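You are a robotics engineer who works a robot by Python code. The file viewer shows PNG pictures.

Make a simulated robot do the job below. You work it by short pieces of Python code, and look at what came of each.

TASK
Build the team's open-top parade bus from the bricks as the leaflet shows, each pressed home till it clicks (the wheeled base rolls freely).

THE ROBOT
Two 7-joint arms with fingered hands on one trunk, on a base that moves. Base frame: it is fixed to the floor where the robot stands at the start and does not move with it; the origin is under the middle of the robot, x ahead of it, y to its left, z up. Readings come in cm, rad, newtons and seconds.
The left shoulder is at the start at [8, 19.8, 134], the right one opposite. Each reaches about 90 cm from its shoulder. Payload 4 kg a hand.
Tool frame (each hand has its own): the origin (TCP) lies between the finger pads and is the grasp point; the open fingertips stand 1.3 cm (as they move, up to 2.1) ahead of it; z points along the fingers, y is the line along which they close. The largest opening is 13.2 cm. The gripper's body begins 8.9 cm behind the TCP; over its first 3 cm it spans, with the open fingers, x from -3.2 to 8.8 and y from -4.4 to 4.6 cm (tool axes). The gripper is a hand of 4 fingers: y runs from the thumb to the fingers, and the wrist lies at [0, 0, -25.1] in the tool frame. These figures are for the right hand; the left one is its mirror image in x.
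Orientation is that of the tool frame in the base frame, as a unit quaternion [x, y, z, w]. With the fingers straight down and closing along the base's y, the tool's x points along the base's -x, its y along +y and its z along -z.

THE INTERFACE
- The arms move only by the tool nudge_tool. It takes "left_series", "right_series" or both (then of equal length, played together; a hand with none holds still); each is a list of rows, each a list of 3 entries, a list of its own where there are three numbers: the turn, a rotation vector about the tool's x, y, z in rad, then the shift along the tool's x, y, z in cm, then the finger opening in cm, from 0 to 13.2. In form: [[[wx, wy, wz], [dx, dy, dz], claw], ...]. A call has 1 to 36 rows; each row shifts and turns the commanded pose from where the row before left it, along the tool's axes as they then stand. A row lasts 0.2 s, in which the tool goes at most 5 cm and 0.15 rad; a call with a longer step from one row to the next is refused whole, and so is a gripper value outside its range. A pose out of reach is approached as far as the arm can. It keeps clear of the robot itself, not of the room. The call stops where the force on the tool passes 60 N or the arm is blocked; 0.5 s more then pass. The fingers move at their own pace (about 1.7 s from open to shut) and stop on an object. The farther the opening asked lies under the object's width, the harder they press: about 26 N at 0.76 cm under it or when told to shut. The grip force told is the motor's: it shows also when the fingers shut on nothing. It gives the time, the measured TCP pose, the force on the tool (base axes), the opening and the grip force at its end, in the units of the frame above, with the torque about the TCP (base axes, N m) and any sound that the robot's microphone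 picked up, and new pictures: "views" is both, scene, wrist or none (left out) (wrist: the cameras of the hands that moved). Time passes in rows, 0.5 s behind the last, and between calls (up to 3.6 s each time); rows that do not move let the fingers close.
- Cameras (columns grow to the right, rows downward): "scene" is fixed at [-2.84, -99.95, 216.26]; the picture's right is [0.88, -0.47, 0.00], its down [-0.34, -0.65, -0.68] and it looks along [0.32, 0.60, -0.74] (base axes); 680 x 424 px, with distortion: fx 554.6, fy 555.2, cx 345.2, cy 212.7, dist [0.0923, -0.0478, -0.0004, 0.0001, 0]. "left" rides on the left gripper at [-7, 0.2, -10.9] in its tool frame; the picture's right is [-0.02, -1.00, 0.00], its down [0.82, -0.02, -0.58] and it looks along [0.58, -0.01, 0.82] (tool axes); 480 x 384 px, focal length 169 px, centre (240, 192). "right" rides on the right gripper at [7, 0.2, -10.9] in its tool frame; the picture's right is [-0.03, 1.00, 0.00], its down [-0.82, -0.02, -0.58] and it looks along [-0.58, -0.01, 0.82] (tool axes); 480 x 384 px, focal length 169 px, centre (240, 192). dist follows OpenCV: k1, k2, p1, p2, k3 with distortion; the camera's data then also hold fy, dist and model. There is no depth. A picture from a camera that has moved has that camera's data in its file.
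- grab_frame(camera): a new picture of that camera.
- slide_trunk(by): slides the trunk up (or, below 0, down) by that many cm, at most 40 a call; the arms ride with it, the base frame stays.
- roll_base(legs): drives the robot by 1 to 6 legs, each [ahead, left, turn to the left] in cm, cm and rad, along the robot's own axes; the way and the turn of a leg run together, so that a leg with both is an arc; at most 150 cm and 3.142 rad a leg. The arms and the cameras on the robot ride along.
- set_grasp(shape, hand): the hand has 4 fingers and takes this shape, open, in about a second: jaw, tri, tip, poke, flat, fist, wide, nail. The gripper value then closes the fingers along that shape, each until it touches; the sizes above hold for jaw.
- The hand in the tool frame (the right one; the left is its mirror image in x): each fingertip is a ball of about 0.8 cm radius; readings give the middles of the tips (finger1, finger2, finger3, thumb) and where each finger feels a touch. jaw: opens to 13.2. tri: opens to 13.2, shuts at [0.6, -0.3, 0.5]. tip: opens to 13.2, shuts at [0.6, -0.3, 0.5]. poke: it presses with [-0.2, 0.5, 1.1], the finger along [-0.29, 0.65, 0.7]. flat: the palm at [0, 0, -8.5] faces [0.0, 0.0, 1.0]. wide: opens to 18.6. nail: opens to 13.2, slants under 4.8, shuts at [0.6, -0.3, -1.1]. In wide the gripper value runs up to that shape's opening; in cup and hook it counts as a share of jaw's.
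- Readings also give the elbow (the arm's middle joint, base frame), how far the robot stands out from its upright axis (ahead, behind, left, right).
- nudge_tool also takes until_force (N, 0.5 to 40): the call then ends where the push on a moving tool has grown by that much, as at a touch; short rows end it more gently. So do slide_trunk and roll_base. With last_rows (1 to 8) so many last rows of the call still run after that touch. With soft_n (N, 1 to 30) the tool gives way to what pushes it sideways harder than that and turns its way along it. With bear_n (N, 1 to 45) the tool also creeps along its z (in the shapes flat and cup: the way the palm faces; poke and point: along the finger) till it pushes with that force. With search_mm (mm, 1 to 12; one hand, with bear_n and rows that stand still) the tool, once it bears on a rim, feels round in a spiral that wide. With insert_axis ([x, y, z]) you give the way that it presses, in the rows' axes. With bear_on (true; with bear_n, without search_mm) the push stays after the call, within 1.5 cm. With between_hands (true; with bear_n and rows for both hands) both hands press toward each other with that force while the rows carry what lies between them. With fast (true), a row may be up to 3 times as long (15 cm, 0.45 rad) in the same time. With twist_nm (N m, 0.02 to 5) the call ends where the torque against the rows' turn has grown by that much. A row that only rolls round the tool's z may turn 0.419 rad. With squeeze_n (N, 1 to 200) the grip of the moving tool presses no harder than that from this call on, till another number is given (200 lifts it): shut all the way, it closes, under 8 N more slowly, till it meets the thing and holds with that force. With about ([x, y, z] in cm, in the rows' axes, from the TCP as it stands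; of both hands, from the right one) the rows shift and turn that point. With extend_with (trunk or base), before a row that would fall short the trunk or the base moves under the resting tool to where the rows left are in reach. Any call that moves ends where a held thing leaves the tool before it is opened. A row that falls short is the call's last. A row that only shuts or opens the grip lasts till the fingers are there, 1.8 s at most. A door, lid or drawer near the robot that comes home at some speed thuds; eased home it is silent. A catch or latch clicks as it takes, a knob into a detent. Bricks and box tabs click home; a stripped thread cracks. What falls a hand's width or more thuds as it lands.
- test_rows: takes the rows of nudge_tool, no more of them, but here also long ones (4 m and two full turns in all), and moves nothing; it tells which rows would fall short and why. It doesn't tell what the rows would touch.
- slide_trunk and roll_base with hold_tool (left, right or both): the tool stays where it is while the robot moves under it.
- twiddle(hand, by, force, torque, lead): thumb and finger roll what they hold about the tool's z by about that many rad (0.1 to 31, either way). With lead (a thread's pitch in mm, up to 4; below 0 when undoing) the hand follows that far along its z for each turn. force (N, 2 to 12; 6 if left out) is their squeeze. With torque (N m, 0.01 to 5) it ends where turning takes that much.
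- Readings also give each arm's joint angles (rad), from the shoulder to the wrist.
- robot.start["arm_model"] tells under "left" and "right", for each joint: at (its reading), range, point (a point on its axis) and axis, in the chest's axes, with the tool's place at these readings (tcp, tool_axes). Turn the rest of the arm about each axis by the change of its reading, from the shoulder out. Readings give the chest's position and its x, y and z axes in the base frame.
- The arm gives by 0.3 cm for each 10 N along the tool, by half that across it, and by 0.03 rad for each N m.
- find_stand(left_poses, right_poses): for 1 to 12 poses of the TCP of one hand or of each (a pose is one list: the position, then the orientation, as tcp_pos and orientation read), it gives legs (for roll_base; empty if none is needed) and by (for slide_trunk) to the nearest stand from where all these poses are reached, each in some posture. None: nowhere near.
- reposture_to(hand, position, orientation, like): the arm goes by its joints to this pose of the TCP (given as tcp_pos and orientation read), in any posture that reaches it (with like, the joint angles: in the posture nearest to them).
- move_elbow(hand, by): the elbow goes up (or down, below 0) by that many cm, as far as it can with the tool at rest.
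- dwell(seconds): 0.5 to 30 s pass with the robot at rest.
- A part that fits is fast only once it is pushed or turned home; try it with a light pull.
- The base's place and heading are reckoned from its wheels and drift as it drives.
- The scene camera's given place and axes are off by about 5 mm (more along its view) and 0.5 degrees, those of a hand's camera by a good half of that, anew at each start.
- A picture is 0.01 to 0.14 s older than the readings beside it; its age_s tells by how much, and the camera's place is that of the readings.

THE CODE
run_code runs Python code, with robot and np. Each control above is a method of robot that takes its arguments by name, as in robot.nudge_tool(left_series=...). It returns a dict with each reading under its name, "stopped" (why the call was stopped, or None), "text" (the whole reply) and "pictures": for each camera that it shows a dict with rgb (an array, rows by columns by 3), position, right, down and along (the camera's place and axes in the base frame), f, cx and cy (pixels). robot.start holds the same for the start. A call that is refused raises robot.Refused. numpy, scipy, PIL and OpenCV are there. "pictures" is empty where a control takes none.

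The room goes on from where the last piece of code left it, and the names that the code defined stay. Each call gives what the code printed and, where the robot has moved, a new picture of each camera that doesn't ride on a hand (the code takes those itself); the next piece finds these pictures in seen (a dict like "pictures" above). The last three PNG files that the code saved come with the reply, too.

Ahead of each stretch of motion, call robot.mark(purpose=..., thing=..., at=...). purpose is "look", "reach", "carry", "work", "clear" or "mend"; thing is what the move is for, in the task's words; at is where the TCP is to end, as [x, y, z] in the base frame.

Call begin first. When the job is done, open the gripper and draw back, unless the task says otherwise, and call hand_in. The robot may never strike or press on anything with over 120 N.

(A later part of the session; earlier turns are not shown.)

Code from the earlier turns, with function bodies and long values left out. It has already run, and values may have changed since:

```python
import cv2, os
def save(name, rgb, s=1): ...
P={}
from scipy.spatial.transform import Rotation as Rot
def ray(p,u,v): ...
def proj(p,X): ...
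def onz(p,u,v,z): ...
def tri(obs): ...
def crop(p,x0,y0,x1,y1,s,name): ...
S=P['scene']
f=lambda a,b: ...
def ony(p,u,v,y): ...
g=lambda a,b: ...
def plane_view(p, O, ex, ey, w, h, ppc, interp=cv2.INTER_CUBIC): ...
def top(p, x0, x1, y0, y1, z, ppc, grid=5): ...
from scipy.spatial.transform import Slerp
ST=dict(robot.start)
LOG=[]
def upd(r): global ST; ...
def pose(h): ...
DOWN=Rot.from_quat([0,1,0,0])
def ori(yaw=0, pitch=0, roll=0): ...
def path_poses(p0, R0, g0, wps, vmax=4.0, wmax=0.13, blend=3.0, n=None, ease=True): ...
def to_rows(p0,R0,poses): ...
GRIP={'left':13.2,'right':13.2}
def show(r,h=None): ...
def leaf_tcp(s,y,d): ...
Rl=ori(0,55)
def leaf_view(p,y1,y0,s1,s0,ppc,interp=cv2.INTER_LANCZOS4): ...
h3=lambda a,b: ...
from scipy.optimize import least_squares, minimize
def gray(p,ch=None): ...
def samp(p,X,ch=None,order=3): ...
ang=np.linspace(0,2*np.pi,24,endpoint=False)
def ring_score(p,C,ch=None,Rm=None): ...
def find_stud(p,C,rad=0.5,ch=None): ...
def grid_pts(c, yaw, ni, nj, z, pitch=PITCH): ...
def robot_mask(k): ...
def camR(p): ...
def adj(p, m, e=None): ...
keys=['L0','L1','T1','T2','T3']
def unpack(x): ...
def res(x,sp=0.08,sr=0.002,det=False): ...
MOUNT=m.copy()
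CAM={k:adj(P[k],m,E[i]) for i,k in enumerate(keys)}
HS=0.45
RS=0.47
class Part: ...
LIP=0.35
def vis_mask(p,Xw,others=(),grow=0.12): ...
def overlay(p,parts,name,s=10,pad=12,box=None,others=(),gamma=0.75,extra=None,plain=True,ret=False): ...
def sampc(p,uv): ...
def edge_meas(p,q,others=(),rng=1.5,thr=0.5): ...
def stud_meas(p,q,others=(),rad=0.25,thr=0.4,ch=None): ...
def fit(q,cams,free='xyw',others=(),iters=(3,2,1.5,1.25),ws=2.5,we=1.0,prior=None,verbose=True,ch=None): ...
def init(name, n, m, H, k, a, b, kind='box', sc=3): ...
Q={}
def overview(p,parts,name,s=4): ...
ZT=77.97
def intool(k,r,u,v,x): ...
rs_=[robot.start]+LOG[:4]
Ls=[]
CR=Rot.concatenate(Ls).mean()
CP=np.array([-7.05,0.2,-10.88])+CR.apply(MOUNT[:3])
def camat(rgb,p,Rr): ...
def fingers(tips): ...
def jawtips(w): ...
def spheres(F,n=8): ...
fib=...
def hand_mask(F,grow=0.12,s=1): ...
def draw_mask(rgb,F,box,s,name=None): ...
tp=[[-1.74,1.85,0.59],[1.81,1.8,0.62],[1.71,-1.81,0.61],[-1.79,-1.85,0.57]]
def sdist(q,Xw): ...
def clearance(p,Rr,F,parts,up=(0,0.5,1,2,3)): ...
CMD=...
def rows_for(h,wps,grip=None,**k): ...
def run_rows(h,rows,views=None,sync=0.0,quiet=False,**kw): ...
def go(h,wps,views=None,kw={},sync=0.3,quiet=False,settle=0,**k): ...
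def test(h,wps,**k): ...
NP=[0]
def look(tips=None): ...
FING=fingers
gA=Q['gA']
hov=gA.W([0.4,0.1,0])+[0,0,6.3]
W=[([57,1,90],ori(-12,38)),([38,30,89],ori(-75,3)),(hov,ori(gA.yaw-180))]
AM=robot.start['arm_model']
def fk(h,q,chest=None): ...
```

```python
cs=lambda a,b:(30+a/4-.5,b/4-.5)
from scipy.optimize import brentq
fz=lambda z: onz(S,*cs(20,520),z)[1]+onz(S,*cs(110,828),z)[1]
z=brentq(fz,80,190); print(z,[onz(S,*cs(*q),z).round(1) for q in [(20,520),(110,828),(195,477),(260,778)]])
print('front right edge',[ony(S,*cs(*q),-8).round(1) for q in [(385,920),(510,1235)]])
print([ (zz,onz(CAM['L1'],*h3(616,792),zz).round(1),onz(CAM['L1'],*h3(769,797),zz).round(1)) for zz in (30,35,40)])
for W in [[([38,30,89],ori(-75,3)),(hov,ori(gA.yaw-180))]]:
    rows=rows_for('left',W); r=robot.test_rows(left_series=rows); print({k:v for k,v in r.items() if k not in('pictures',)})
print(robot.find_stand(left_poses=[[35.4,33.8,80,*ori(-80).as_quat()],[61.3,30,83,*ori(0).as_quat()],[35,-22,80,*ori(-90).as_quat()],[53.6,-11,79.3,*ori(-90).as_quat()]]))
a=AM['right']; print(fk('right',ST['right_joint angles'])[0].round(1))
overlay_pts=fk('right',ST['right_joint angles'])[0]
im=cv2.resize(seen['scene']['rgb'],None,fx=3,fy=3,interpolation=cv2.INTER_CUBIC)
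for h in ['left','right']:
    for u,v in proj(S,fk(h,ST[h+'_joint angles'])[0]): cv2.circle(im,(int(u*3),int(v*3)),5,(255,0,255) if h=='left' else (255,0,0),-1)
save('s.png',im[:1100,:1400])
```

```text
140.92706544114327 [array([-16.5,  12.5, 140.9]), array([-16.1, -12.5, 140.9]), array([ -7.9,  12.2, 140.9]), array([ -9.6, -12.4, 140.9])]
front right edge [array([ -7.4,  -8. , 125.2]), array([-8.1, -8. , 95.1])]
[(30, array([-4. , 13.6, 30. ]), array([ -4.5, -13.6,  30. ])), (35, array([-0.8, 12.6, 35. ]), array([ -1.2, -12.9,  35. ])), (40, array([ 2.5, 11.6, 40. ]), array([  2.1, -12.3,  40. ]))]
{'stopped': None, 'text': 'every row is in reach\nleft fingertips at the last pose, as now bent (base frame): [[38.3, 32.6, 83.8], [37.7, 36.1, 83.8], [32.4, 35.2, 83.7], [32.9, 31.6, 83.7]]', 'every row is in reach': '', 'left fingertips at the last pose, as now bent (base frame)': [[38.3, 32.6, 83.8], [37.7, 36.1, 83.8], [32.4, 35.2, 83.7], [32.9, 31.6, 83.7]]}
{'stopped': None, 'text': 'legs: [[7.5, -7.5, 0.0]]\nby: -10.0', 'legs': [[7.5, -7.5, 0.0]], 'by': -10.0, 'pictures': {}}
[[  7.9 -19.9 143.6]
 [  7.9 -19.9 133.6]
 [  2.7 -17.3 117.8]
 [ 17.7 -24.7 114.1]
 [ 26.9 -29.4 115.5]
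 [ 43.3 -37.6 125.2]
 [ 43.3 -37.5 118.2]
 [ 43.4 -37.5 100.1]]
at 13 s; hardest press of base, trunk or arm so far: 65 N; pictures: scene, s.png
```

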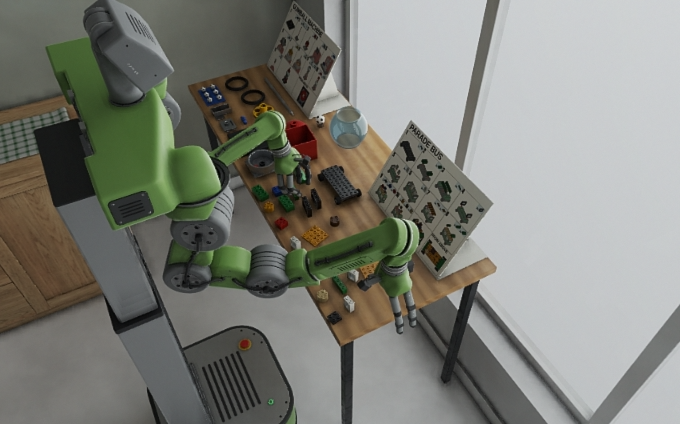

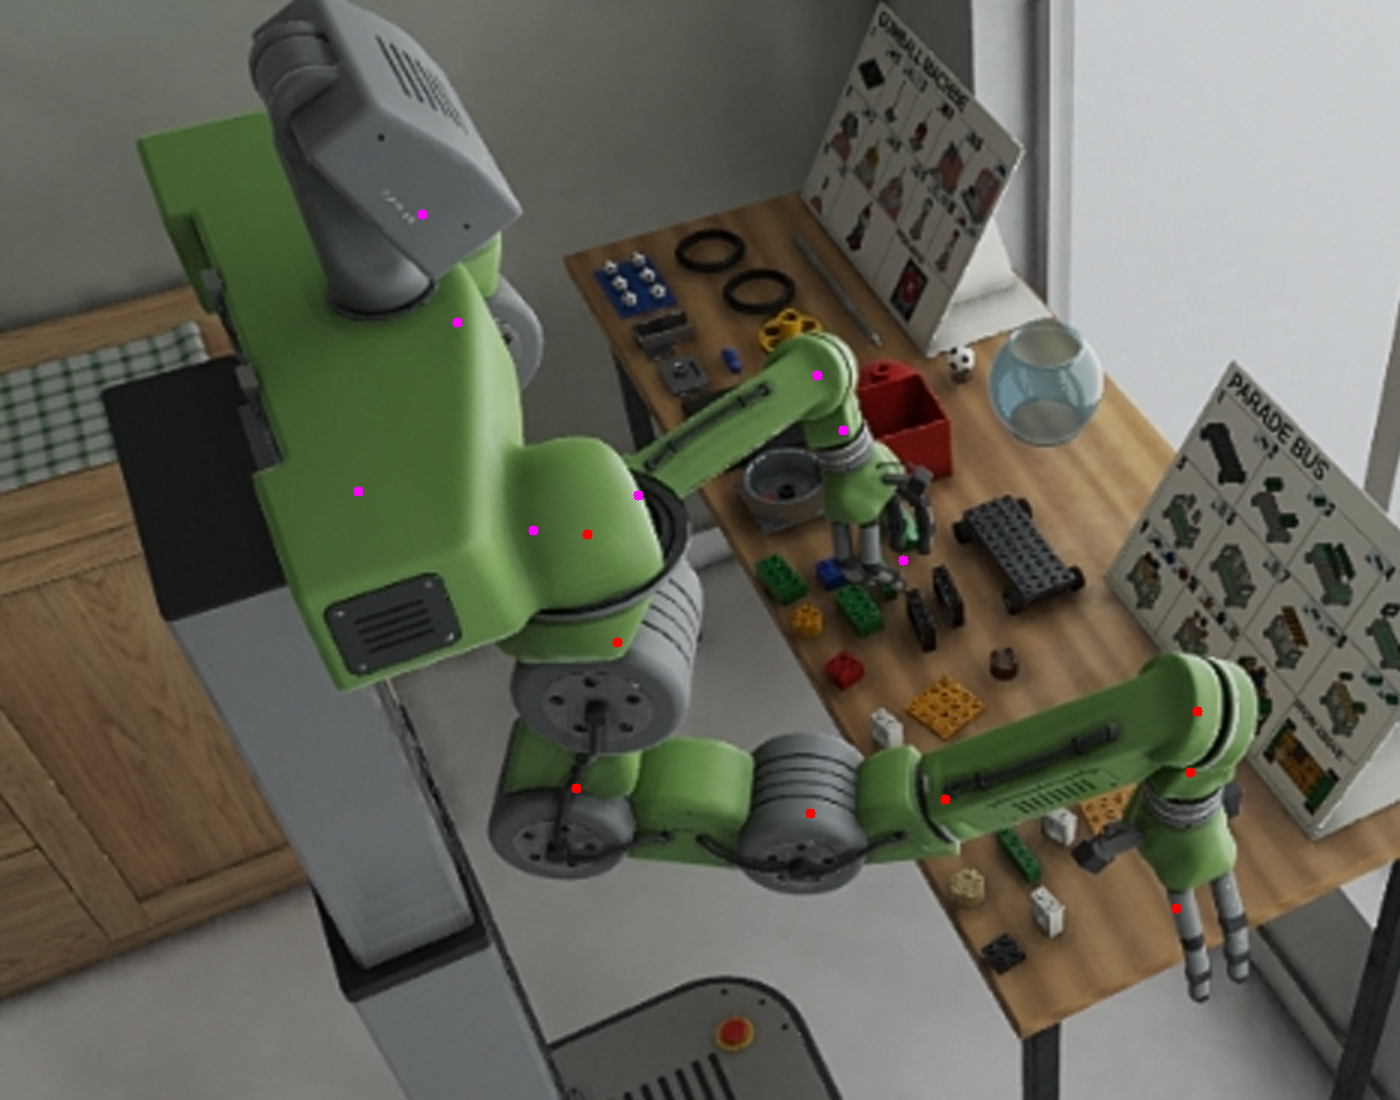

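```python
def ik_step(q,p,Rr,chest,W=np.ones(7),h='left',qn=None,kn=0):
    lim=np.array(AM[h]['range'])
    for _ in range(20):
        pts,Rt,ax=fk(h,q,chest)
        e=np.r_[(p-pts[-1])/100,(Rr*Rot.from_matrix(Rt).inv()).as_rotvec()]
        if np.abs(e).max()<1e-4: break
        J=np.array([np.r_[np.cross(ax[i],pts[-1]-pts[i])/100,ax[i]] for i in range(7)]).T
        Wi=1/W; 
        for _ in range(3):
            dq=Wi*(J.T@np.linalg.solve((J*Wi)@J.T+1e-6*np.eye(6),e))
            bad=((q+dq>lim[:,1]-0.02)&(dq>0))|((q+dq<lim[:,0]+0.02)&(dq<0))
            if not bad.any(): break
            Wi=np.where(bad,1e-6,Wi)
        q=q+dq*min(1,0.2/np.abs(dq).max())
    return q,np.abs(e).max()
def col_clear(q,chest=None,h='left'):
    pts,Rt,ax=fk(h,q,chest); c=pts[2]; a=ax[2]/np.linalg.norm(ax[2]); f_=np.cross(a,[0,0,1]); f_/=np.linalg.norm(f_)
    ch=np.array(ST['chest position'] if chest is None else chest)
    G=np.array([c+u*a+v*f_ for u in np.linspace(-6.5,6.5,14) for v in (-5.5,5.5)])-[ch[0]-0.18,ch[1],0]
    d=np.stack([G[:,0]+8,np.abs(G[:,1])-12.5],1)
    return float((np.linalg.norm(np.maximum(d,0),axis=1)+np.minimum(d.max(1),0)).min())
ch=[0.2,-0.1,133.6]
seq=[robot.start]+LOG[:5]
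for a,b in zip(seq[:-1],seq[1:]):
    q=np.array(a['left_joint angles']); p0=fk('left',q,ch); p1=fk('left',np.array(b['left_joint angles']),ch)
    sl=Slerp([0,1],Rot.from_matrix([p0[1],p1[1]]))
    for t in np.linspace(0,1,15)[1:]: q,e=ik_step(q,p0[0][-1]*(1-t)+p1[0][-1]*t,sl(t),ch)
    print(q.round(3),b['left_joint angles'],round(col_clear(np.array(b['left_joint angles'])),1))
def predict(wps,q=None,start=None,chest=None,verbose=True,**k):
    q=np.array(ST['left_joint angles']) if q is None else np.array(q)
    p0,R0=start or CMD['left']; mn=99;em=0;dq=0
    for p,Rr,_ in path_poses(p0,R0,5,wps,**k):
        q1,e=ik_step(q,p,Rr,chest); dq=max(dq,np.abs(q1-q).max()); q=q1; mn=min(mn,col_clear(q,chest)); em=max(em,e)
    if verbose: print('q',q.round(2),'min column clearance %.1f'%mn,'err %.3f'%em,'max dq %.2f'%dq)
    return q,mn
predict([(hov,ori(gA.yaw-180))])
```

```text
[-0.663 -0.503  1.46   1.048  0.41  -2.027  2.841] [-0.663, -0.539, 1.534, 0.979, 0.387, -1.983, 2.826] 10.3
[-0.485  0.232  0.8    0.641 -0.274 -0.988  2.506] [-0.485, 0.232, 0.799, 0.642, -0.274, -0.988, 2.506] 11.7
[-0.522  0.136  0.694  0.679 -0.438 -0.85   2.64 ] [-0.522, 0.138, 0.688, 0.686, -0.436, -0.852, 2.639] 10.4
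[-0.576  0.146  0.552  0.675 -0.611 -0.771  2.812] [-0.576, 0.148, 0.546, 0.681, -0.609, -0.773, 2.81] 10.4
[ 0.147 -0.821  1.473  1.125  0.822 -1.917  1.109] [0.147, -0.785, 1.407, 1.182, 0.841, -1.955, 1.134] -0.5
q [ 0.48 -0.74  1.25  1.21  0.74 -2.14  0.43] min column clearance -0.2 err 0.000 max dq 0.14
at 13 s; hardest press of base, trunk or arm so far: 65 N; pictures: none, as the robot has not moved
```

```python
def elbow_to(q,z,chest=None):
    q=np.array(q,float); pts,Rt,_=fk('left',q,chest); p=pts[-1];Rr=Rot.from_matrix(Rt)
    for _ in range(200):
        pts,Rt,ax=fk('left',q,chest)
        if abs(pts[3][2]-z)<0.1: break
        J=np.array([np.r_[np.cross(ax[i],pts[-1]-pts[i])/100,ax[i]] for i in range(7)]).T
        n=np.linalg.svd(J)[2][-1]; dz=fk('left',q+n*1e-3,chest)[0][3][2]-pts[3][2]
        q,_=ik_step(q+n*0.015*np.sign(dz*(z-pts[3][2])),p,Rr,chest)
    return q
order=['gA','gB','l6A','l6B','kA','kB','wA','wB','wC','wD','p4','p6','l4','slope','kp','blue','red','oran','brown','tan']
zs=dict(zip(order,[83.2]*4+[87]*6+[88.3]*2+[89.7]*2+[89,89.7,89.7,90.3,91.6,91.6]))
for ez,chz in [(104,133.6),(102,133.6),(102,130),(104,135.6)]:
    ch=[0.2,-0.1,chz]
    q=np.array(ST['left_joint angles']); q,_=ik_step(q,*CMD['left'],ch); q=elbow_to(q,ez,ch); print('---',ez,chz,q.round(2))
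    cur=CMD['left']; out=[]
    for nm in order:
        pk=Q[nm].p*[1,1,0]+[0,0,80.2]; pl=np.array([61.3,24,zs[nm]])
        w1=[(pk+[0,0,6],ori(-90)),(pk,ori(-90))]
        if nm!='gA': w1=[(cur[0]+[0,0,4],None)]+w1
        q,m1=predict(w1,q,cur,ch,False); cur=(pk,ori(-90)); q2=q[1]
        q,m2=predict([(pk+[0,0,6],None),(pl+[0,0,4],None),(pl,None)],q,cur,ch,False); cur=(pl,ori(-90))
        out.append('%s %.1f/%.2f/%.2f/e%.1f'%(nm,min(m1,m2),q2,q[5],np.linalg.norm(fk('left',q,ch)[0][-1]-pl)))
    print(out)
```

```text
--- 104 133.6 [ 0.14 -0.44  0.81  1.63  1.02 -2.25  1.35]
['gA 4.2/-0.33/-2.02/e0.0', 'gB 6.6/-0.24/-2.03/e0.0', 'l6A 10.9/-0.01/-2.03/e0.0', 'l6B 8.2/-0.06/-2.04/e0.0', 'kA 12.3/0.13/-2.21/e0.0', 'kB 9.3/-0.02/-2.22/e0.0', 'wA 6.2/-0.26/-2.23/e0.0', 'wB 8.3/-0.05/-2.24/e0.0', 'wC 13.0/0.50/-2.25/e0.0', 'wD 12.2/0.59/-2.25/e0.0', 'p4 9.6/0.07/-2.32/e0.0', 'p6 16.7/0.79/-2.32/e0.0', 'l4 12.2/0.42/-2.40/e0.0', 'slope 18.9/0.44/-2.40/e0.0', 'kp 11.2/0.51/-2.36/e0.0', 'blue 12.1/0.05/-2.39/e0.0', 'red 4.6/-0.28/-2.37/e0.0', 'oran 6.4/-0.25/-2.39/e0.0', 'brown 13.1/0.27/-2.46/e0.0', 'tan 9.4/0.18/-2.48/e0.0']
--- 102 133.6 [ 0.14 -0.28  0.52  1.82  1.1  -2.37  1.44]
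['gA 6.7/-0.17/-2.07/e0.0', 'gB 9.7/-0.06/-2.07/e0.0', 'l6A 14.1/0.16/-2.07/e0.0', 'l6B 10.0/0.15/-2.07/e0.0', 'kA 15.5/0.31/-2.26/e0.0', 'kB 13.1/0.18/-2.26/e0.0', 'wA 7.4/-0.09/-2.26/e0.0', 'wB 9.4/0.09/-2.26/e0.0', 'wC 14.5/0.60/-2.26/e0.0', 'wD 13.6/0.69/-2.26/e0.0', 'p4 11.8/0.20/-2.33/e0.0', 'p6 17.8/0.86/-2.33/e0.0', 'l4 13.4/0.53/-2.40/e0.0', 'slope 20.0/0.50/-2.40/e0.0', 'kp 11.5/0.53/-2.36/e0.0', 'blue 12.3/0.06/-2.38/e0.0', 'red 4.8/-0.27/-2.37/e0.0', 'oran 6.1/-0.27/-2.39/e0.0', 'brown 13.3/0.28/-2.46/e0.0', 'tan 9.5/0.19/-2.48/e0.0']
--- 102 130 [ 0.14 -0.5   0.98  1.59  1.1  -2.37  1.45]
['gA 3.3/-0.34/-2.19/e0.0', 'gB 6.2/-0.24/-2.21/e0.0', 'l6A 11.2/0.02/-2.22/e0.0', 'l6B 8.3/-0.02/-2.24/e0.0', 'kA 13.7/0.22/-2.43/e0.0', 'kB 9.1/-0.02/-2.41/e0.0', 'wA 5.4/-0.33/-2.40/e0.0', 'wB 7.5/-0.12/-2.41/e0.0', 'wC 12.6/0.45/-2.42/e0.0', 'wD 11.8/0.55/-2.44/e0.0', 'p4 7.5/-0.05/-2.48/e0.0', 'p6 15.7/0.69/-2.49/e0.0', 'l4 10.6/0.29/-2.55/e0.0', 'slope 17.3/0.36/-2.58/e0.0', 'kp 9.4/0.36/-2.51/e0.0', 'blue 8.0/-0.11/-2.48/e0.0', 'red 2.1/-0.47/-2.48/e0.0', 'oran 3.1/-0.41/-2.49/e0.0', 'brown 11.1/0.15/-2.56/e0.0', 'tan 8.0/0.03/-2.60/e0.0']
--- 104 135.6 [ 0.14 -0.31  0.53  1.77  1.02 -2.25  1.35]
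['gA 6.3/-0.22/-1.96/e0.0', 'gB 8.7/-0.12/-1.96/e0.0', 'l6A 12.8/0.09/-1.96/e0.0', 'l6B 9.3/0.07/-1.97/e0.0', 'kA 14.0/0.23/-2.15/e0.0', 'kB 11.2/0.08/-2.15/e0.0', 'wA 7.2/-0.14/-2.16/e0.0', 'wB 9.4/0.07/-2.16/e0.0', 'wC 14.0/0.58/-2.16/e0.0', 'wD 13.1/0.67/-2.16/e0.0', 'p4 10.9/0.14/-2.23/e0.0', 'p6 17.3/0.86/-2.23/e0.0', 'l4 12.9/0.49/-2.30/e0.0', 'slope 19.3/0.47/-2.30/e0.0', 'kp 12.5/0.62/-2.26/e0.0', 'blue 14.2/0.14/-2.30/e0.0', 'red 7.7/-0.12/-2.29/e0.0', 'oran 9.2/-0.12/-2.32/e0.0', 'brown 14.8/0.38/-2.39/e0.0', 'tan 10.7/0.31/-2.39/e0.0']
at 13 s; hardest press of base, trunk or arm so far: 65 N; pictures: none, as the robot has not moved
```

```python
robot.mark(purpose='mend',thing='left elbow, away from the column',at=[44.6,19.9,89.3])
r=upd(robot.move_elbow(hand='left',by=-7)); show(r,'left'); print(r['left_joint angles'],r['left_elbow'],col_clear(np.array(r['left_joint angles'])))
CMD['left']=pose('left')
def safe(W,**k):
    kk={a:b for a,b in k.items() if a in('vmax','wmax','blend','n')}
    q,mn=predict(W,**kk); return test('left',W,**k) and mn>2.5
W=[([37.5,31,87],ori(-77,2)),(hov,ori(gA.yaw-180))]
if safe(W):
    robot.mark(purpose='reach',thing='green 2x4 brick',at=list(gA.p+[0,0,2.07]))
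    r=go('left',W,vmax=3); print(r['left_joint angles'],col_clear(np.array(r['left_joint angles'])))
    c=look(); print(c['tips'])
    g2=fit(gA,[c],'xyzw'); g3=fit(gA,[c],'xyw'); bl=fit(Q['blue'],[c],'xyw')
    save('l.png',c['rgb'],3); overlay(c,[g3,bl],'a.png',s=7)
```

```text
left pos [44.6, 19.98, 89.27] q [0.455, 0.879, -0.026, 0.137] F [-0.2, -1.0, -0.1] T [-0.01, -0.01, -0.02] w 3.95 gf 0.0
 t 13.8 stopped None {'the left upper arm leant on something, up to 43 N': '', 'hardest press of base, trunk or arm so far': '65 N', 'stops so far': 1}
[0.147, -0.785, 1.407, 1.18, 0.84, -1.957, 1.136] [8.84, 19.91, 110.22] -0.4691286098376235
q [ 0.48 -0.73  1.25  1.21  0.74 -2.14  0.43] min column clearance -0.2 err 0.000 max dq 0.14
7 rows: every row is in reach
left fingertips at the last pose, as now bent (base frame): [[38.4, 32.5, 83.8], [37.7, 36.1, 83.8], [32.4, 35.1, 83.8], [32.9, 31.6, 83.8]]
at 14 s; hardest press of base, trunk or arm so far: 65 N; pictures: scene
```

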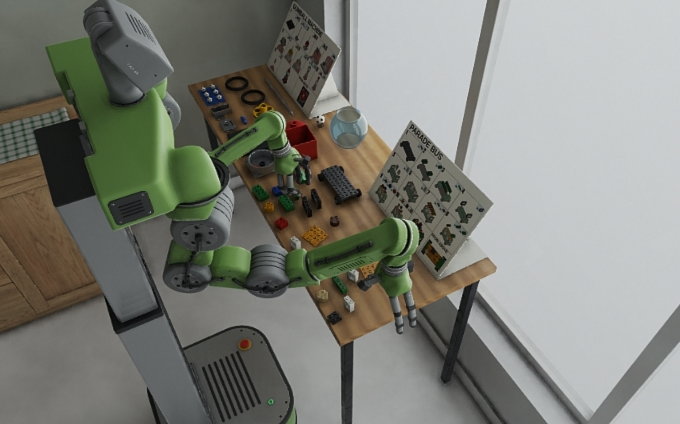

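```python
print(LOG[-1]['text'][-420:])
W=[([46,22,88],ori(-62,2))]
q=np.array(ST['left_joint angles'])
for p,Rr,_ in path_poses(*CMD['left'],5,W,vmax=2,wmax=0.08):
    q,e=ik_step(q,p,Rr,None); print(round(col_clear(q),1),end=' ')
if col_clear(q)>2 and test('left',W,vmax=2,wmax=0.08):
    robot.mark(purpose='mend',thing='left upper arm, off the column',at=W[0][0])
    r=go('left',W,vmax=2,wmax=0.08); print(r['left_joint angles'],r['left_elbow'],col_clear(np.array(r['left_joint angles'])))
```

```text
92, 0.918, 1.862, 2.845, -0.171]
right_elbow: [17.67, -24.63, 113.8]
the left upper arm leant on something, up to 43 N
trunk travel left (down, up): [-74.4, 9.6]
robot x, y, heading: [0.11, 0.04, -0.002]
stands out: [50.5, 27.5, 30.5, 45.7]
chest position: [0.18, -0.1, 133.58]
chest axes: [[1.0, 0.0, -0.0014], [0.0, 1.0, 0.0004], [0.0014, -0.0004, 1.0]]
hardest press of base, trunk or arm so far: 65 N
stops so far: 1
-0.1 0.3 1.1 1.9 2.6 2.9 6 rows: every row is in reach
left fingertips at the last pose, as now bent (base frame): [[49.4, 21.8, 87.7], [47.6, 24.9, 87.5], [42.9, 22.4, 87.5], [44.5, 19.1, 87.6]]
 read-cmd [0.   0.36 0.08] [ 0.09 -0.06  0.25]
left pos [46.0, 22.36, 88.08] q [0.513, 0.858, -0.008, 0.015] F [1.8, 0.2, 0.1] T [-0.01, -0.04, 0.01] w 3.95 gf 0.0
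 t 15.3 stopped None {"left joints allow a turn about the tool's z of": [4.712, -1.92], 'the left upper arm leant on something, up to 47 N': '', 'hardest press of base, trunk or arm so far': '65 N', 'stops so far': 1}
[0.086, -0.52, 1.4, 0.883, 0.792, -2.171, 1.171] [14.95, 20.23, 110.92] 2.6497474341768656
at 15 s; hardest press of base, trunk or arm so far: 65 N; pictures: scene
```

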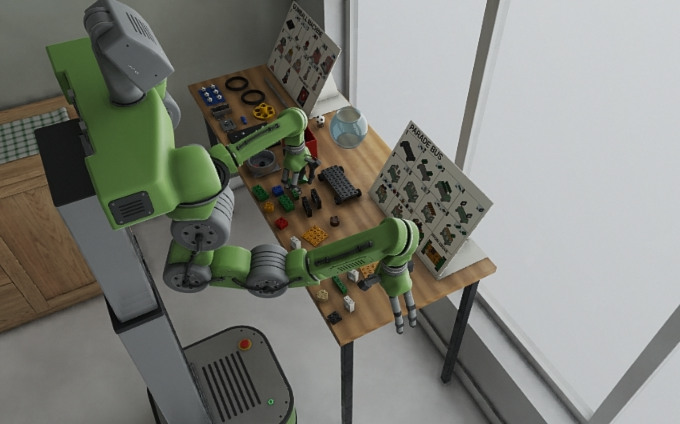

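```python
robot.mark(purpose='mend',thing='left elbow, away from the column',at=[46,22.2,88])
r=upd(robot.move_elbow(hand='left',by=-7.5)); show(r,'left'); print(r['left_joint angles'],r['left_elbow'],col_clear(np.array(r['left_joint angles'])))
W=[([37.5,31.5,87],ori(-77,1)),(hov,ori(gA.yaw-180))]
print(safe(W))
```

```text
left pos [46.18, 22.2, 88.08] q [0.514, 0.858, -0.007, 0.017] F [0.0, -0.7, 0.3] T [-0.02, 0.02, -0.01] w 3.95 gf 0.0
 t 16.5 stopped None {'hardest press of base, trunk or arm so far': '65 N', 'stops so far': 1}
[0.086, -0.511, 1.388, 0.901, 0.803, -2.189, 1.183] [15.04, 20.31, 110.46] 2.7814982468895435
q [ 0.48 -0.73  1.25  1.23  0.75 -2.16  0.44] min column clearance 0.7 err 0.000 max dq 0.15
7 rows: every row is in reach
left fingertips at the last pose, as now bent (base frame): [[38.3, 32.4, 83.8], [37.7, 36.0, 83.8], [32.4, 35.0, 83.7], [32.9, 31.5, 83.7]]
False
at 17 s; hardest press of base, trunk or arm so far: 65 N; pictures: scene
```

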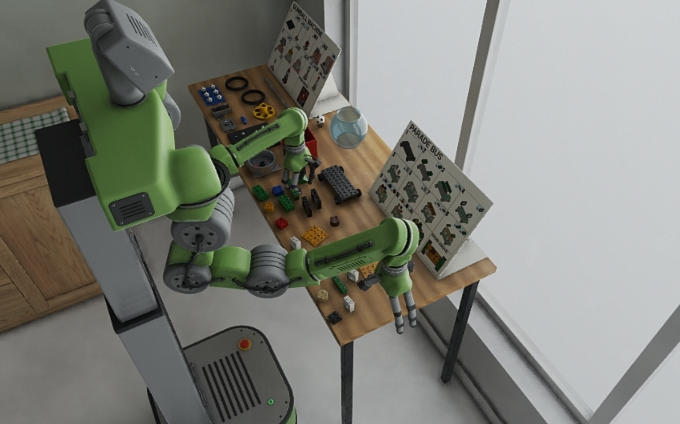

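```python
Rh=ori(gA.yaw-180); hov=gA.W([0.4,0.1,0])+[0,0,6.8]
q0=np.array(ST['left_joint angles']); q1,_=predict([(hov,Rh)]); q1=elbow_to(q1,101.5); print(q1.round(2),col_clear(q1))
for t in np.linspace(0,1,9):
    q=q0+(q1-q0)*t; pts,Rt,_=fk('left',q); print(pts[-1].round(1),Rt[:,2].round(2),round(col_clear(q),1),pts[3].round(1))
```

```text
q [ 0.48 -0.74  1.27  1.22  0.76 -2.17  0.45] min column clearance 0.7 err 0.000 max dq 0.15
[ 0.48 -0.33  0.52  1.78  1.05 -2.58  0.73] 6.5359909442843795
[46.1 22.1 88.3] [ 0.02 -0.03 -1.  ] 2.8 [ 14.9  20.2 110.6]
[45.2 23.9 87.5] [ 0.02 -0.03 -1.  ] 3.4 [ 14.5  20.5 109.2]
[44.3 25.6 86.9] [ 0.02 -0.03 -1.  ] 3.9 [ 14.   20.7 107.8]
[43.1 27.3 86.3] [ 0.01 -0.03 -1.  ] 4.5 [ 13.3  20.9 106.5]
[41.8 28.8 85.7] [ 0.01 -0.02 -1.  ] 4.9 [ 12.6  21.  105.3]
[40.3 30.2 85.3] [ 0.01 -0.02 -1.  ] 5.4 [ 11.7  20.9 104.2]
[38.8 31.6 85. ] [ 0.   -0.01 -1.  ] 5.8 [ 10.9  20.8 103.2]
[37.1 32.8 84.8] [ 0.   -0.01 -1.  ] 6.2 [ 10.   20.6 102.3]
[35.3 33.8 84.8] [ 0.  0. -1.] 6.5 [  9.1  20.2 101.5]
at 17 s; hardest press of base, trunk or arm so far: 65 N; pictures: none, as the robot has not moved
```

```python
robot.mark(purpose='reach',thing='green 2x4 brick',at=list(gA.p+[0,0,2.07]))
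r=upd(robot.reposture_to(hand='left',position=[float(x) for x in hov],orientation=[float(x) for x in Rh.as_quat()],like=[float(x) for x in q1]))
show(r,'left'); print(r['left_joint angles'],r['left_elbow'],col_clear(np.array(r['left_joint angles'])),hov)
CMD['left']=(hov.copy(),Rh)
c=look(); print(c['tips'])
g2=fit(gA,[c],'xyzw'); g3=fit(gA,[c],'xyw'); bl=fit(Q['blue'],[c],'xyw')
save('l.png',c['rgb'],3); overlay(c,[g3,bl],'a.png',s=7)
```

```text
left pos [35.35, 33.86, 84.8] q [0.646, 0.763, 0.0, 0.0] F [0.0, 0.7, -0.3] T [0.02, 0.03, 0.03] w 3.95 gf 0.0
 t 18.9 stopped None {'hardest press of base, trunk or arm so far': '65 N', 'stops so far': 1}
[0.478, -0.764, 1.293, 1.21, 0.756, -2.164, 0.443] [7.87, 19.57, 108.34] 0.47897379576503596 [35.30203322 33.82516758 84.77      ]
[[-1.8, 2.66, 0.49], [1.81, 2.74, 0.47], [1.85, -2.79, 0.4], [-1.79, -2.84, 0.57]]
gA p [35.475 33.264 77.758] yaw 98.89 tilt [0. 0.] edges/rms/studs/rms 149 0.28 8 0.32
gA p [35.488 33.193 77.97 ] yaw 98.94 tilt [0. 0.] edges/rms/studs/rms 149 0.42 8 0.22
blue p [41.3   31.304 77.97 ] yaw 89.75 tilt [0. 0.] edges/rms/studs/rms 142 0.26 4 0.08
at 19 s; hardest press of base, trunk or arm so far: 65 N; pictures: scene, l.png, a.png
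```

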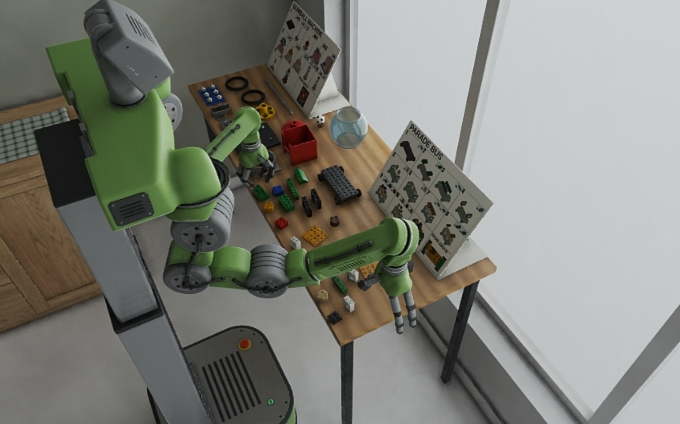

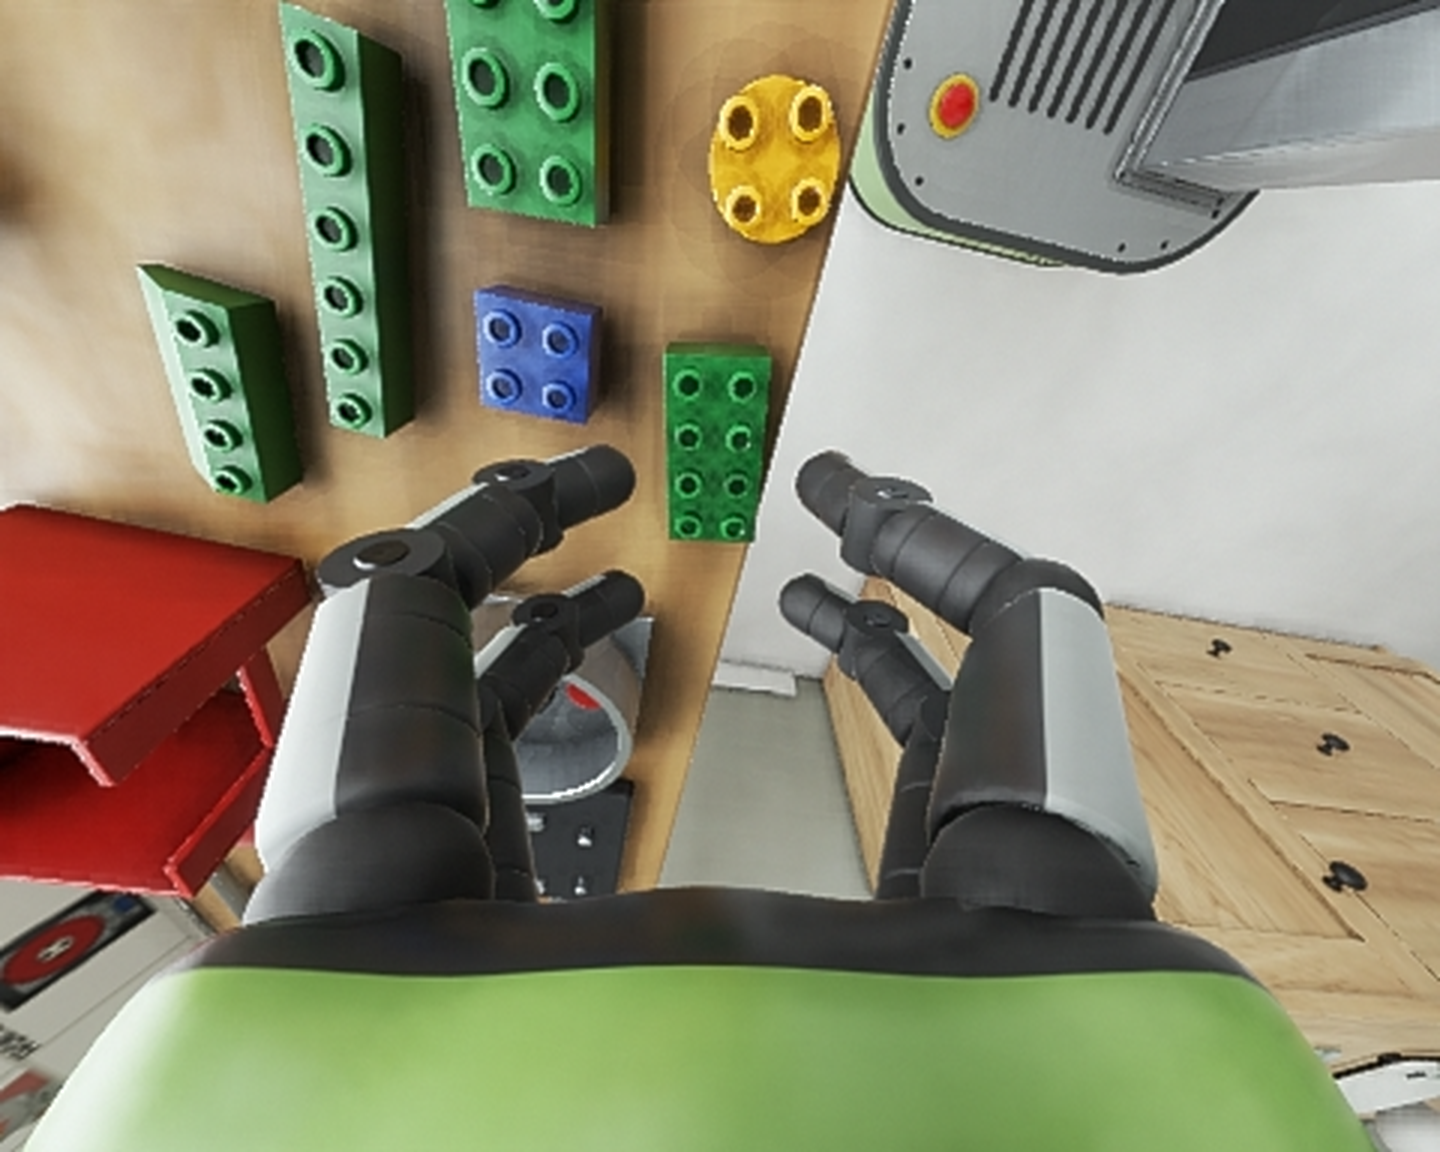

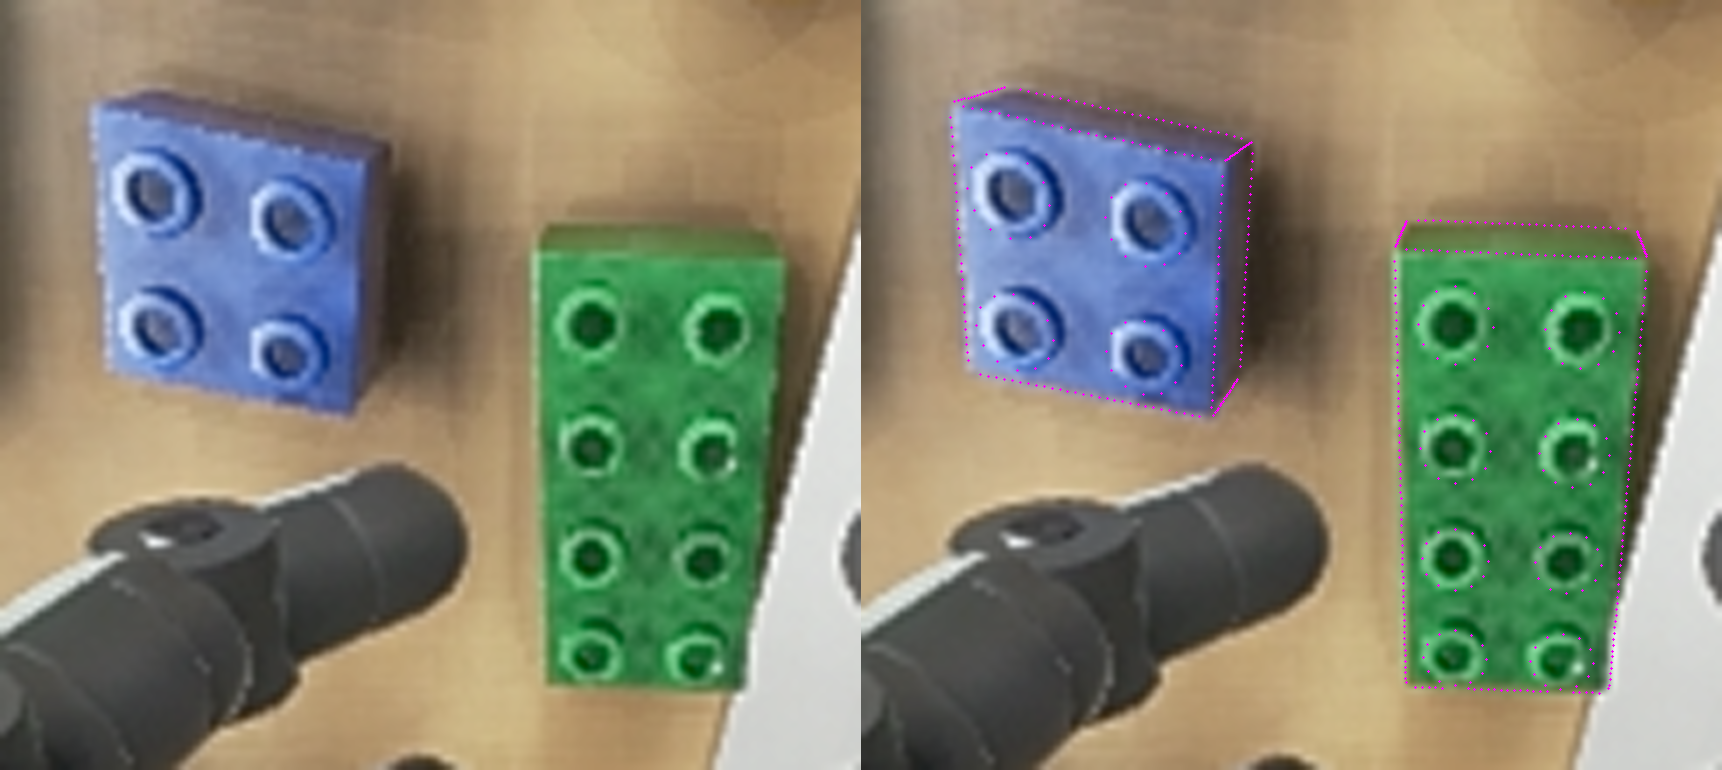

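```python
SHR=0.035
import inspect
def _planes(s):
    a,b=s.n*0.8-SHR,s.m*0.8-SHR
    pl=[([1,0,0],a),([-1,0,0],a),([0,1,0],b),([0,-1,0],b),([0,0,1],s.H),([0,0,-1],0)]
    if s.kind=='slope':
        nn=np.array([0,s.H-LIP,b]);nn/=np.linalg.norm(nn); pl.append((nn,nn[2]*s.H))
    if s.kind=='round': pl=[([np.cos(t),np.sin(t),0],a) for t in ang]+pl[4:]
    return np.array([q[0] for q in pl],float),np.array([q[1] for q in pl],float)
Part.planes=_planes
_old_edges=Part.edges
def _edges(s,cam,step=0.15):
    X,T=_old_edges(s,cam,step); X=X.copy(); X[:,0]*=(s.n*.8-SHR)/(s.n*.8-.01); X[:,1]*=(s.m*.8-SHR)/(s.m*.8-.01); return X,T
Part.edges=_edges
def level(c,parts,others=(),tilt=0.004,verbose=True):
    # camera dz and tilt from the studs of parts that stand level at known heights
    ps=[fit(q,[c],'xyw',others=[o for o in others if o.name!=q.name],verbose=False) for q in parts]
    Ms=[(q,stud_meas(c,q,[o for o in others if o.name!=q.name])) for q in ps]; Ms=[(q,m_) for q,m_ in Ms if len(m_[0])>=2]
    def rs(x):
        cc=adj(c,np.zeros(6),np.r_[0,0,x[0],x[1],x[2],0]); out=[x[1:3]/tilt*0.1,[x[0]/0.3*0.1]]
        for i,(q,(X,U,w)) in enumerate(Ms):
            d=x[3+3*i:6+3*i]; Xw=(Rot.from_rotvec([0,0,d[2]])*q.R).apply(X)+q.p+[d[0],d[1],0]; out.append(((proj(cc,Xw)-U)*w[:,None]).ravel())
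        return np.concatenate(out)
    s=least_squares(rs,np.zeros(3+3*len(Ms)),loss='soft_l1',f_scale=0.2); sd=np.sqrt(np.diag(np.linalg.inv(s.jac.T@s.jac)))[:3]*0.12
    if verbose: print('level dz %.3f tilt'%s.x[0],s.x[1:3].round(4),'sd',sd.round(4),'studs',sum(len(m_[0]) for q,m_ in Ms),'rms %.2f'%s.fun.std())
    return s.x[:3]
lv=level(c,[Q[k] for k in ['gA','gB','blue','l6A','slope','oran']])
c2=adj(c,np.zeros(6),np.r_[0,0,lv,0])
for k in ['gA','gB','blue','l6A','slope','oran']: print(Q[k].p.round(2),end=' '); fit(Q[k],[c2],'xyw')
g=fit(gA,[c2],'xyw'); bl=fit(Q['blue'],[c2],'xyw')
tp=g.W([0.5,0.12,1.5+0.5])-[0,0,lv[0]]
print(tp,clearance(tp+[0,0,lv[0]],ori(g.yaw-180),fingers(c['tips']),[g,bl]))
predict([(tp,ori(g.yaw-180))])
```

```text
level dz -0.093 tilt [0.0078 0.0002] sd [0.0319 0.003  0.0025] studs 30 rms 0.17
[35.47 33.45 77.97] gA p [35.487 33.295 77.97 ] yaw 98.89 tilt [0. 0.] edges/rms/studs/rms 149 0.3 8 0.23
[41.41 24.81 77.97] gB p [41.401 24.639 77.97 ] yaw 92.93 tilt [0. 0.] edges/rms/studs/rms 102 0.2 4 0.19
[41.27 31.54 77.97] blue p [41.275 31.405 77.97 ] yaw 89.67 tilt [0. 0.] edges/rms/studs/rms 143 0.26 4 0.05
[46.17 30.03 77.97] l6A p [46.213 29.847 77.97 ] yaw 83.40 tilt [0. 0.] edges/rms/studs/rms 189 0.3 6 0.11
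[51.52 34.76 77.97] slope p [51.594 34.566 77.97 ] yaw -97.12 tilt [0. 0.] edges/rms/studs/rms 175 0.29 4 0.15
[35.45 25.66 77.97] oran p [35.47  25.677 77.97 ] yaw 15.18 tilt [0. 0.] edges/rms/studs/rms 57 0.24 4 0.43
gA p [35.487 33.295 77.97 ] yaw 98.89 tilt [0. 0.] edges/rms/studs/rms 149 0.3 8 0.23
blue p [41.275 31.405 77.97 ] yaw 89.67 tilt [0. 0.] edges/rms/studs/rms 143 0.26 4 0.05
[35.29072034 33.76997666 80.06269013] {'gA': 0.14, 'blue': 0.14}
q [ 0.47 -0.69  1.15  1.17  0.67 -2.01  0.35] min column clearance 0.7 err 0.000 max dq 0.05
at 19 s; hardest press of base, trunk or arm so far: 65 N; pictures: none, as the robot has not moved
```

```python
def still(n,g): return [[[0,0,0],[0,0,0],float(g)]]*n
Rg=ori(g.yaw-180)
r=go('left',[(tp+[0,0,2.5],Rg),(tp,Rg)],vmax=1.2,sync=0,kw=dict(until_force=8))
if not r['stopped']:
    r=run_rows('left',still(1,2.2)); print(r['text'])
    c=look(); print(c['tips'])
    g4=fit(g,[c],'xyzw'); lv=level(c,[Q[k] for k in ['blue','l6A','slope','oran']],others=[g])
    save('l.png',c['rgb'],3); overlay(c,[g4,bl],'a.png',s=7)
```

```text
left pos [35.41, 33.82, 79.95] q [0.65, 0.76, -0.001, -0.001] F [0.4, 0.1, 0.5] T [-0.02, 0.04, 0.0] w 3.95 gf 0.0
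 t 21.2 stopped None {"left joints allow a turn about the tool's z of": [3.491, -0.698], 'hardest press of base, trunk or arm so far': '65 N', 'stops so far': 1}
left pos [35.39, 33.83, 79.91] q [0.65, 0.76, -0.002, 0.0] F [-0.3, 0.3, 1.1] T [0.01, 0.0, 0.01] w 2.95 gf 25.4
 t 22.5 stopped None {'left_mean force': [-0.28, 0.18, 0.07], 'left_touch': [[-1.8, 1.55, 0.42], [1.71, 1.66, 0.38], [1.74, -1.56, 0.46], [-1.85, -1.55, 0.33]], 'right_mean force': [-0.23, 0.17, -0.06], "left joints allow a turn about the tool's z of": [3.491, -0.698], 'hardest press of base, trunk or arm so far': '65 N', 'stops so far': 1}
t: 22.5
left_tcp_pos: [35.39, 33.83, 79.91]
left_orientation: [0.65, 0.76, -0.002, 0.0]
left_contact_force: [-0.3, 0.3, 1.1]
left_mean force: [-0.28, 0.18, 0.07]
left_torque: [0.01, 0.0, 0.01]
left_gripper_width: 2.95
left_grasp_force: 25.4
left_shape: jaw
left_fingertips: [[-1.82, 2.07, 0.39], [1.8, 2.16, 0.46], [1.77, -1.98, 0.46], [-1.8, -2.02, 0.44]]
left_touch: [[-1.8, 1.55, 0.42], [1.71, 1.66, 0.38], [1.74, -1.56, 0.46], [-1.85, -1.55, 0.33]]
left_joint angles: [0.476, -0.693, 1.159, 1.168, 0.665, -2.004, 0.344]
left_elbow: [7.94, 19.73, 107.01]
right_tcp_pos: [43.49, -37.41, 99.93]
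right_orientation: [0.001, 1.0, 0.0, -0.001]
right_contact_force: [0.2, -1.0, 0.2]
right_mean force: [-0.23, 0.17, -0.06]
right_torque: [0.01, 0.03, 0.04]
right_gripper_width: 13.2
right_grasp_force: 0.0
right_shape: jaw
right_fingertips: [[1.83, 7.44, 0.58], [-1.81, 7.37, 0.54], [-1.81, -7.42, 0.49], [1.77, -7.41, 0.56]]
right_joint angles: [0.463, -0.356, 1.51, 0.906, 1.855, 2.85, -0.176]
right_elbow: [17.98, -24.45, 114.02]
left joints allow a turn about the tool's z of: [3.491, -0.698]
trunk travel left (down, up): [-74.2, 9.8]
robot x, y, heading: [0.11, 0.04, -0.002]
stands out: [48.9, 27.5, 39.5, 45.7]
chest position: [0.16, -0.07, 133.15]
chest axes: [[1.0, 0.0, -0.0013], [0.0, 1.0, 0.0002], [0.0013, -0.0002, 1.0]]
hardest press of base, trunk or arm so far: 65 N
stops so far: 1
[[-1.82, 2.07, 0.39], [1.8, 2.16, 0.46], [1.77, -1.98, 0.46], [-1.8, -2.02, 0.44]]
gA p [35.426 33.195 78.138] yaw 99.91 tilt [0. 0.] edges/rms/studs/rms 92 0.34 1 0.32
level dz -0.018 tilt [-0.0049 -0.0011] sd [0.0284 0.0038 0.0036] studs 14 rms 0.18
at 23 s; hardest press of base, trunk or arm so far: 65 N; pictures: scene, l.png, a.png
```

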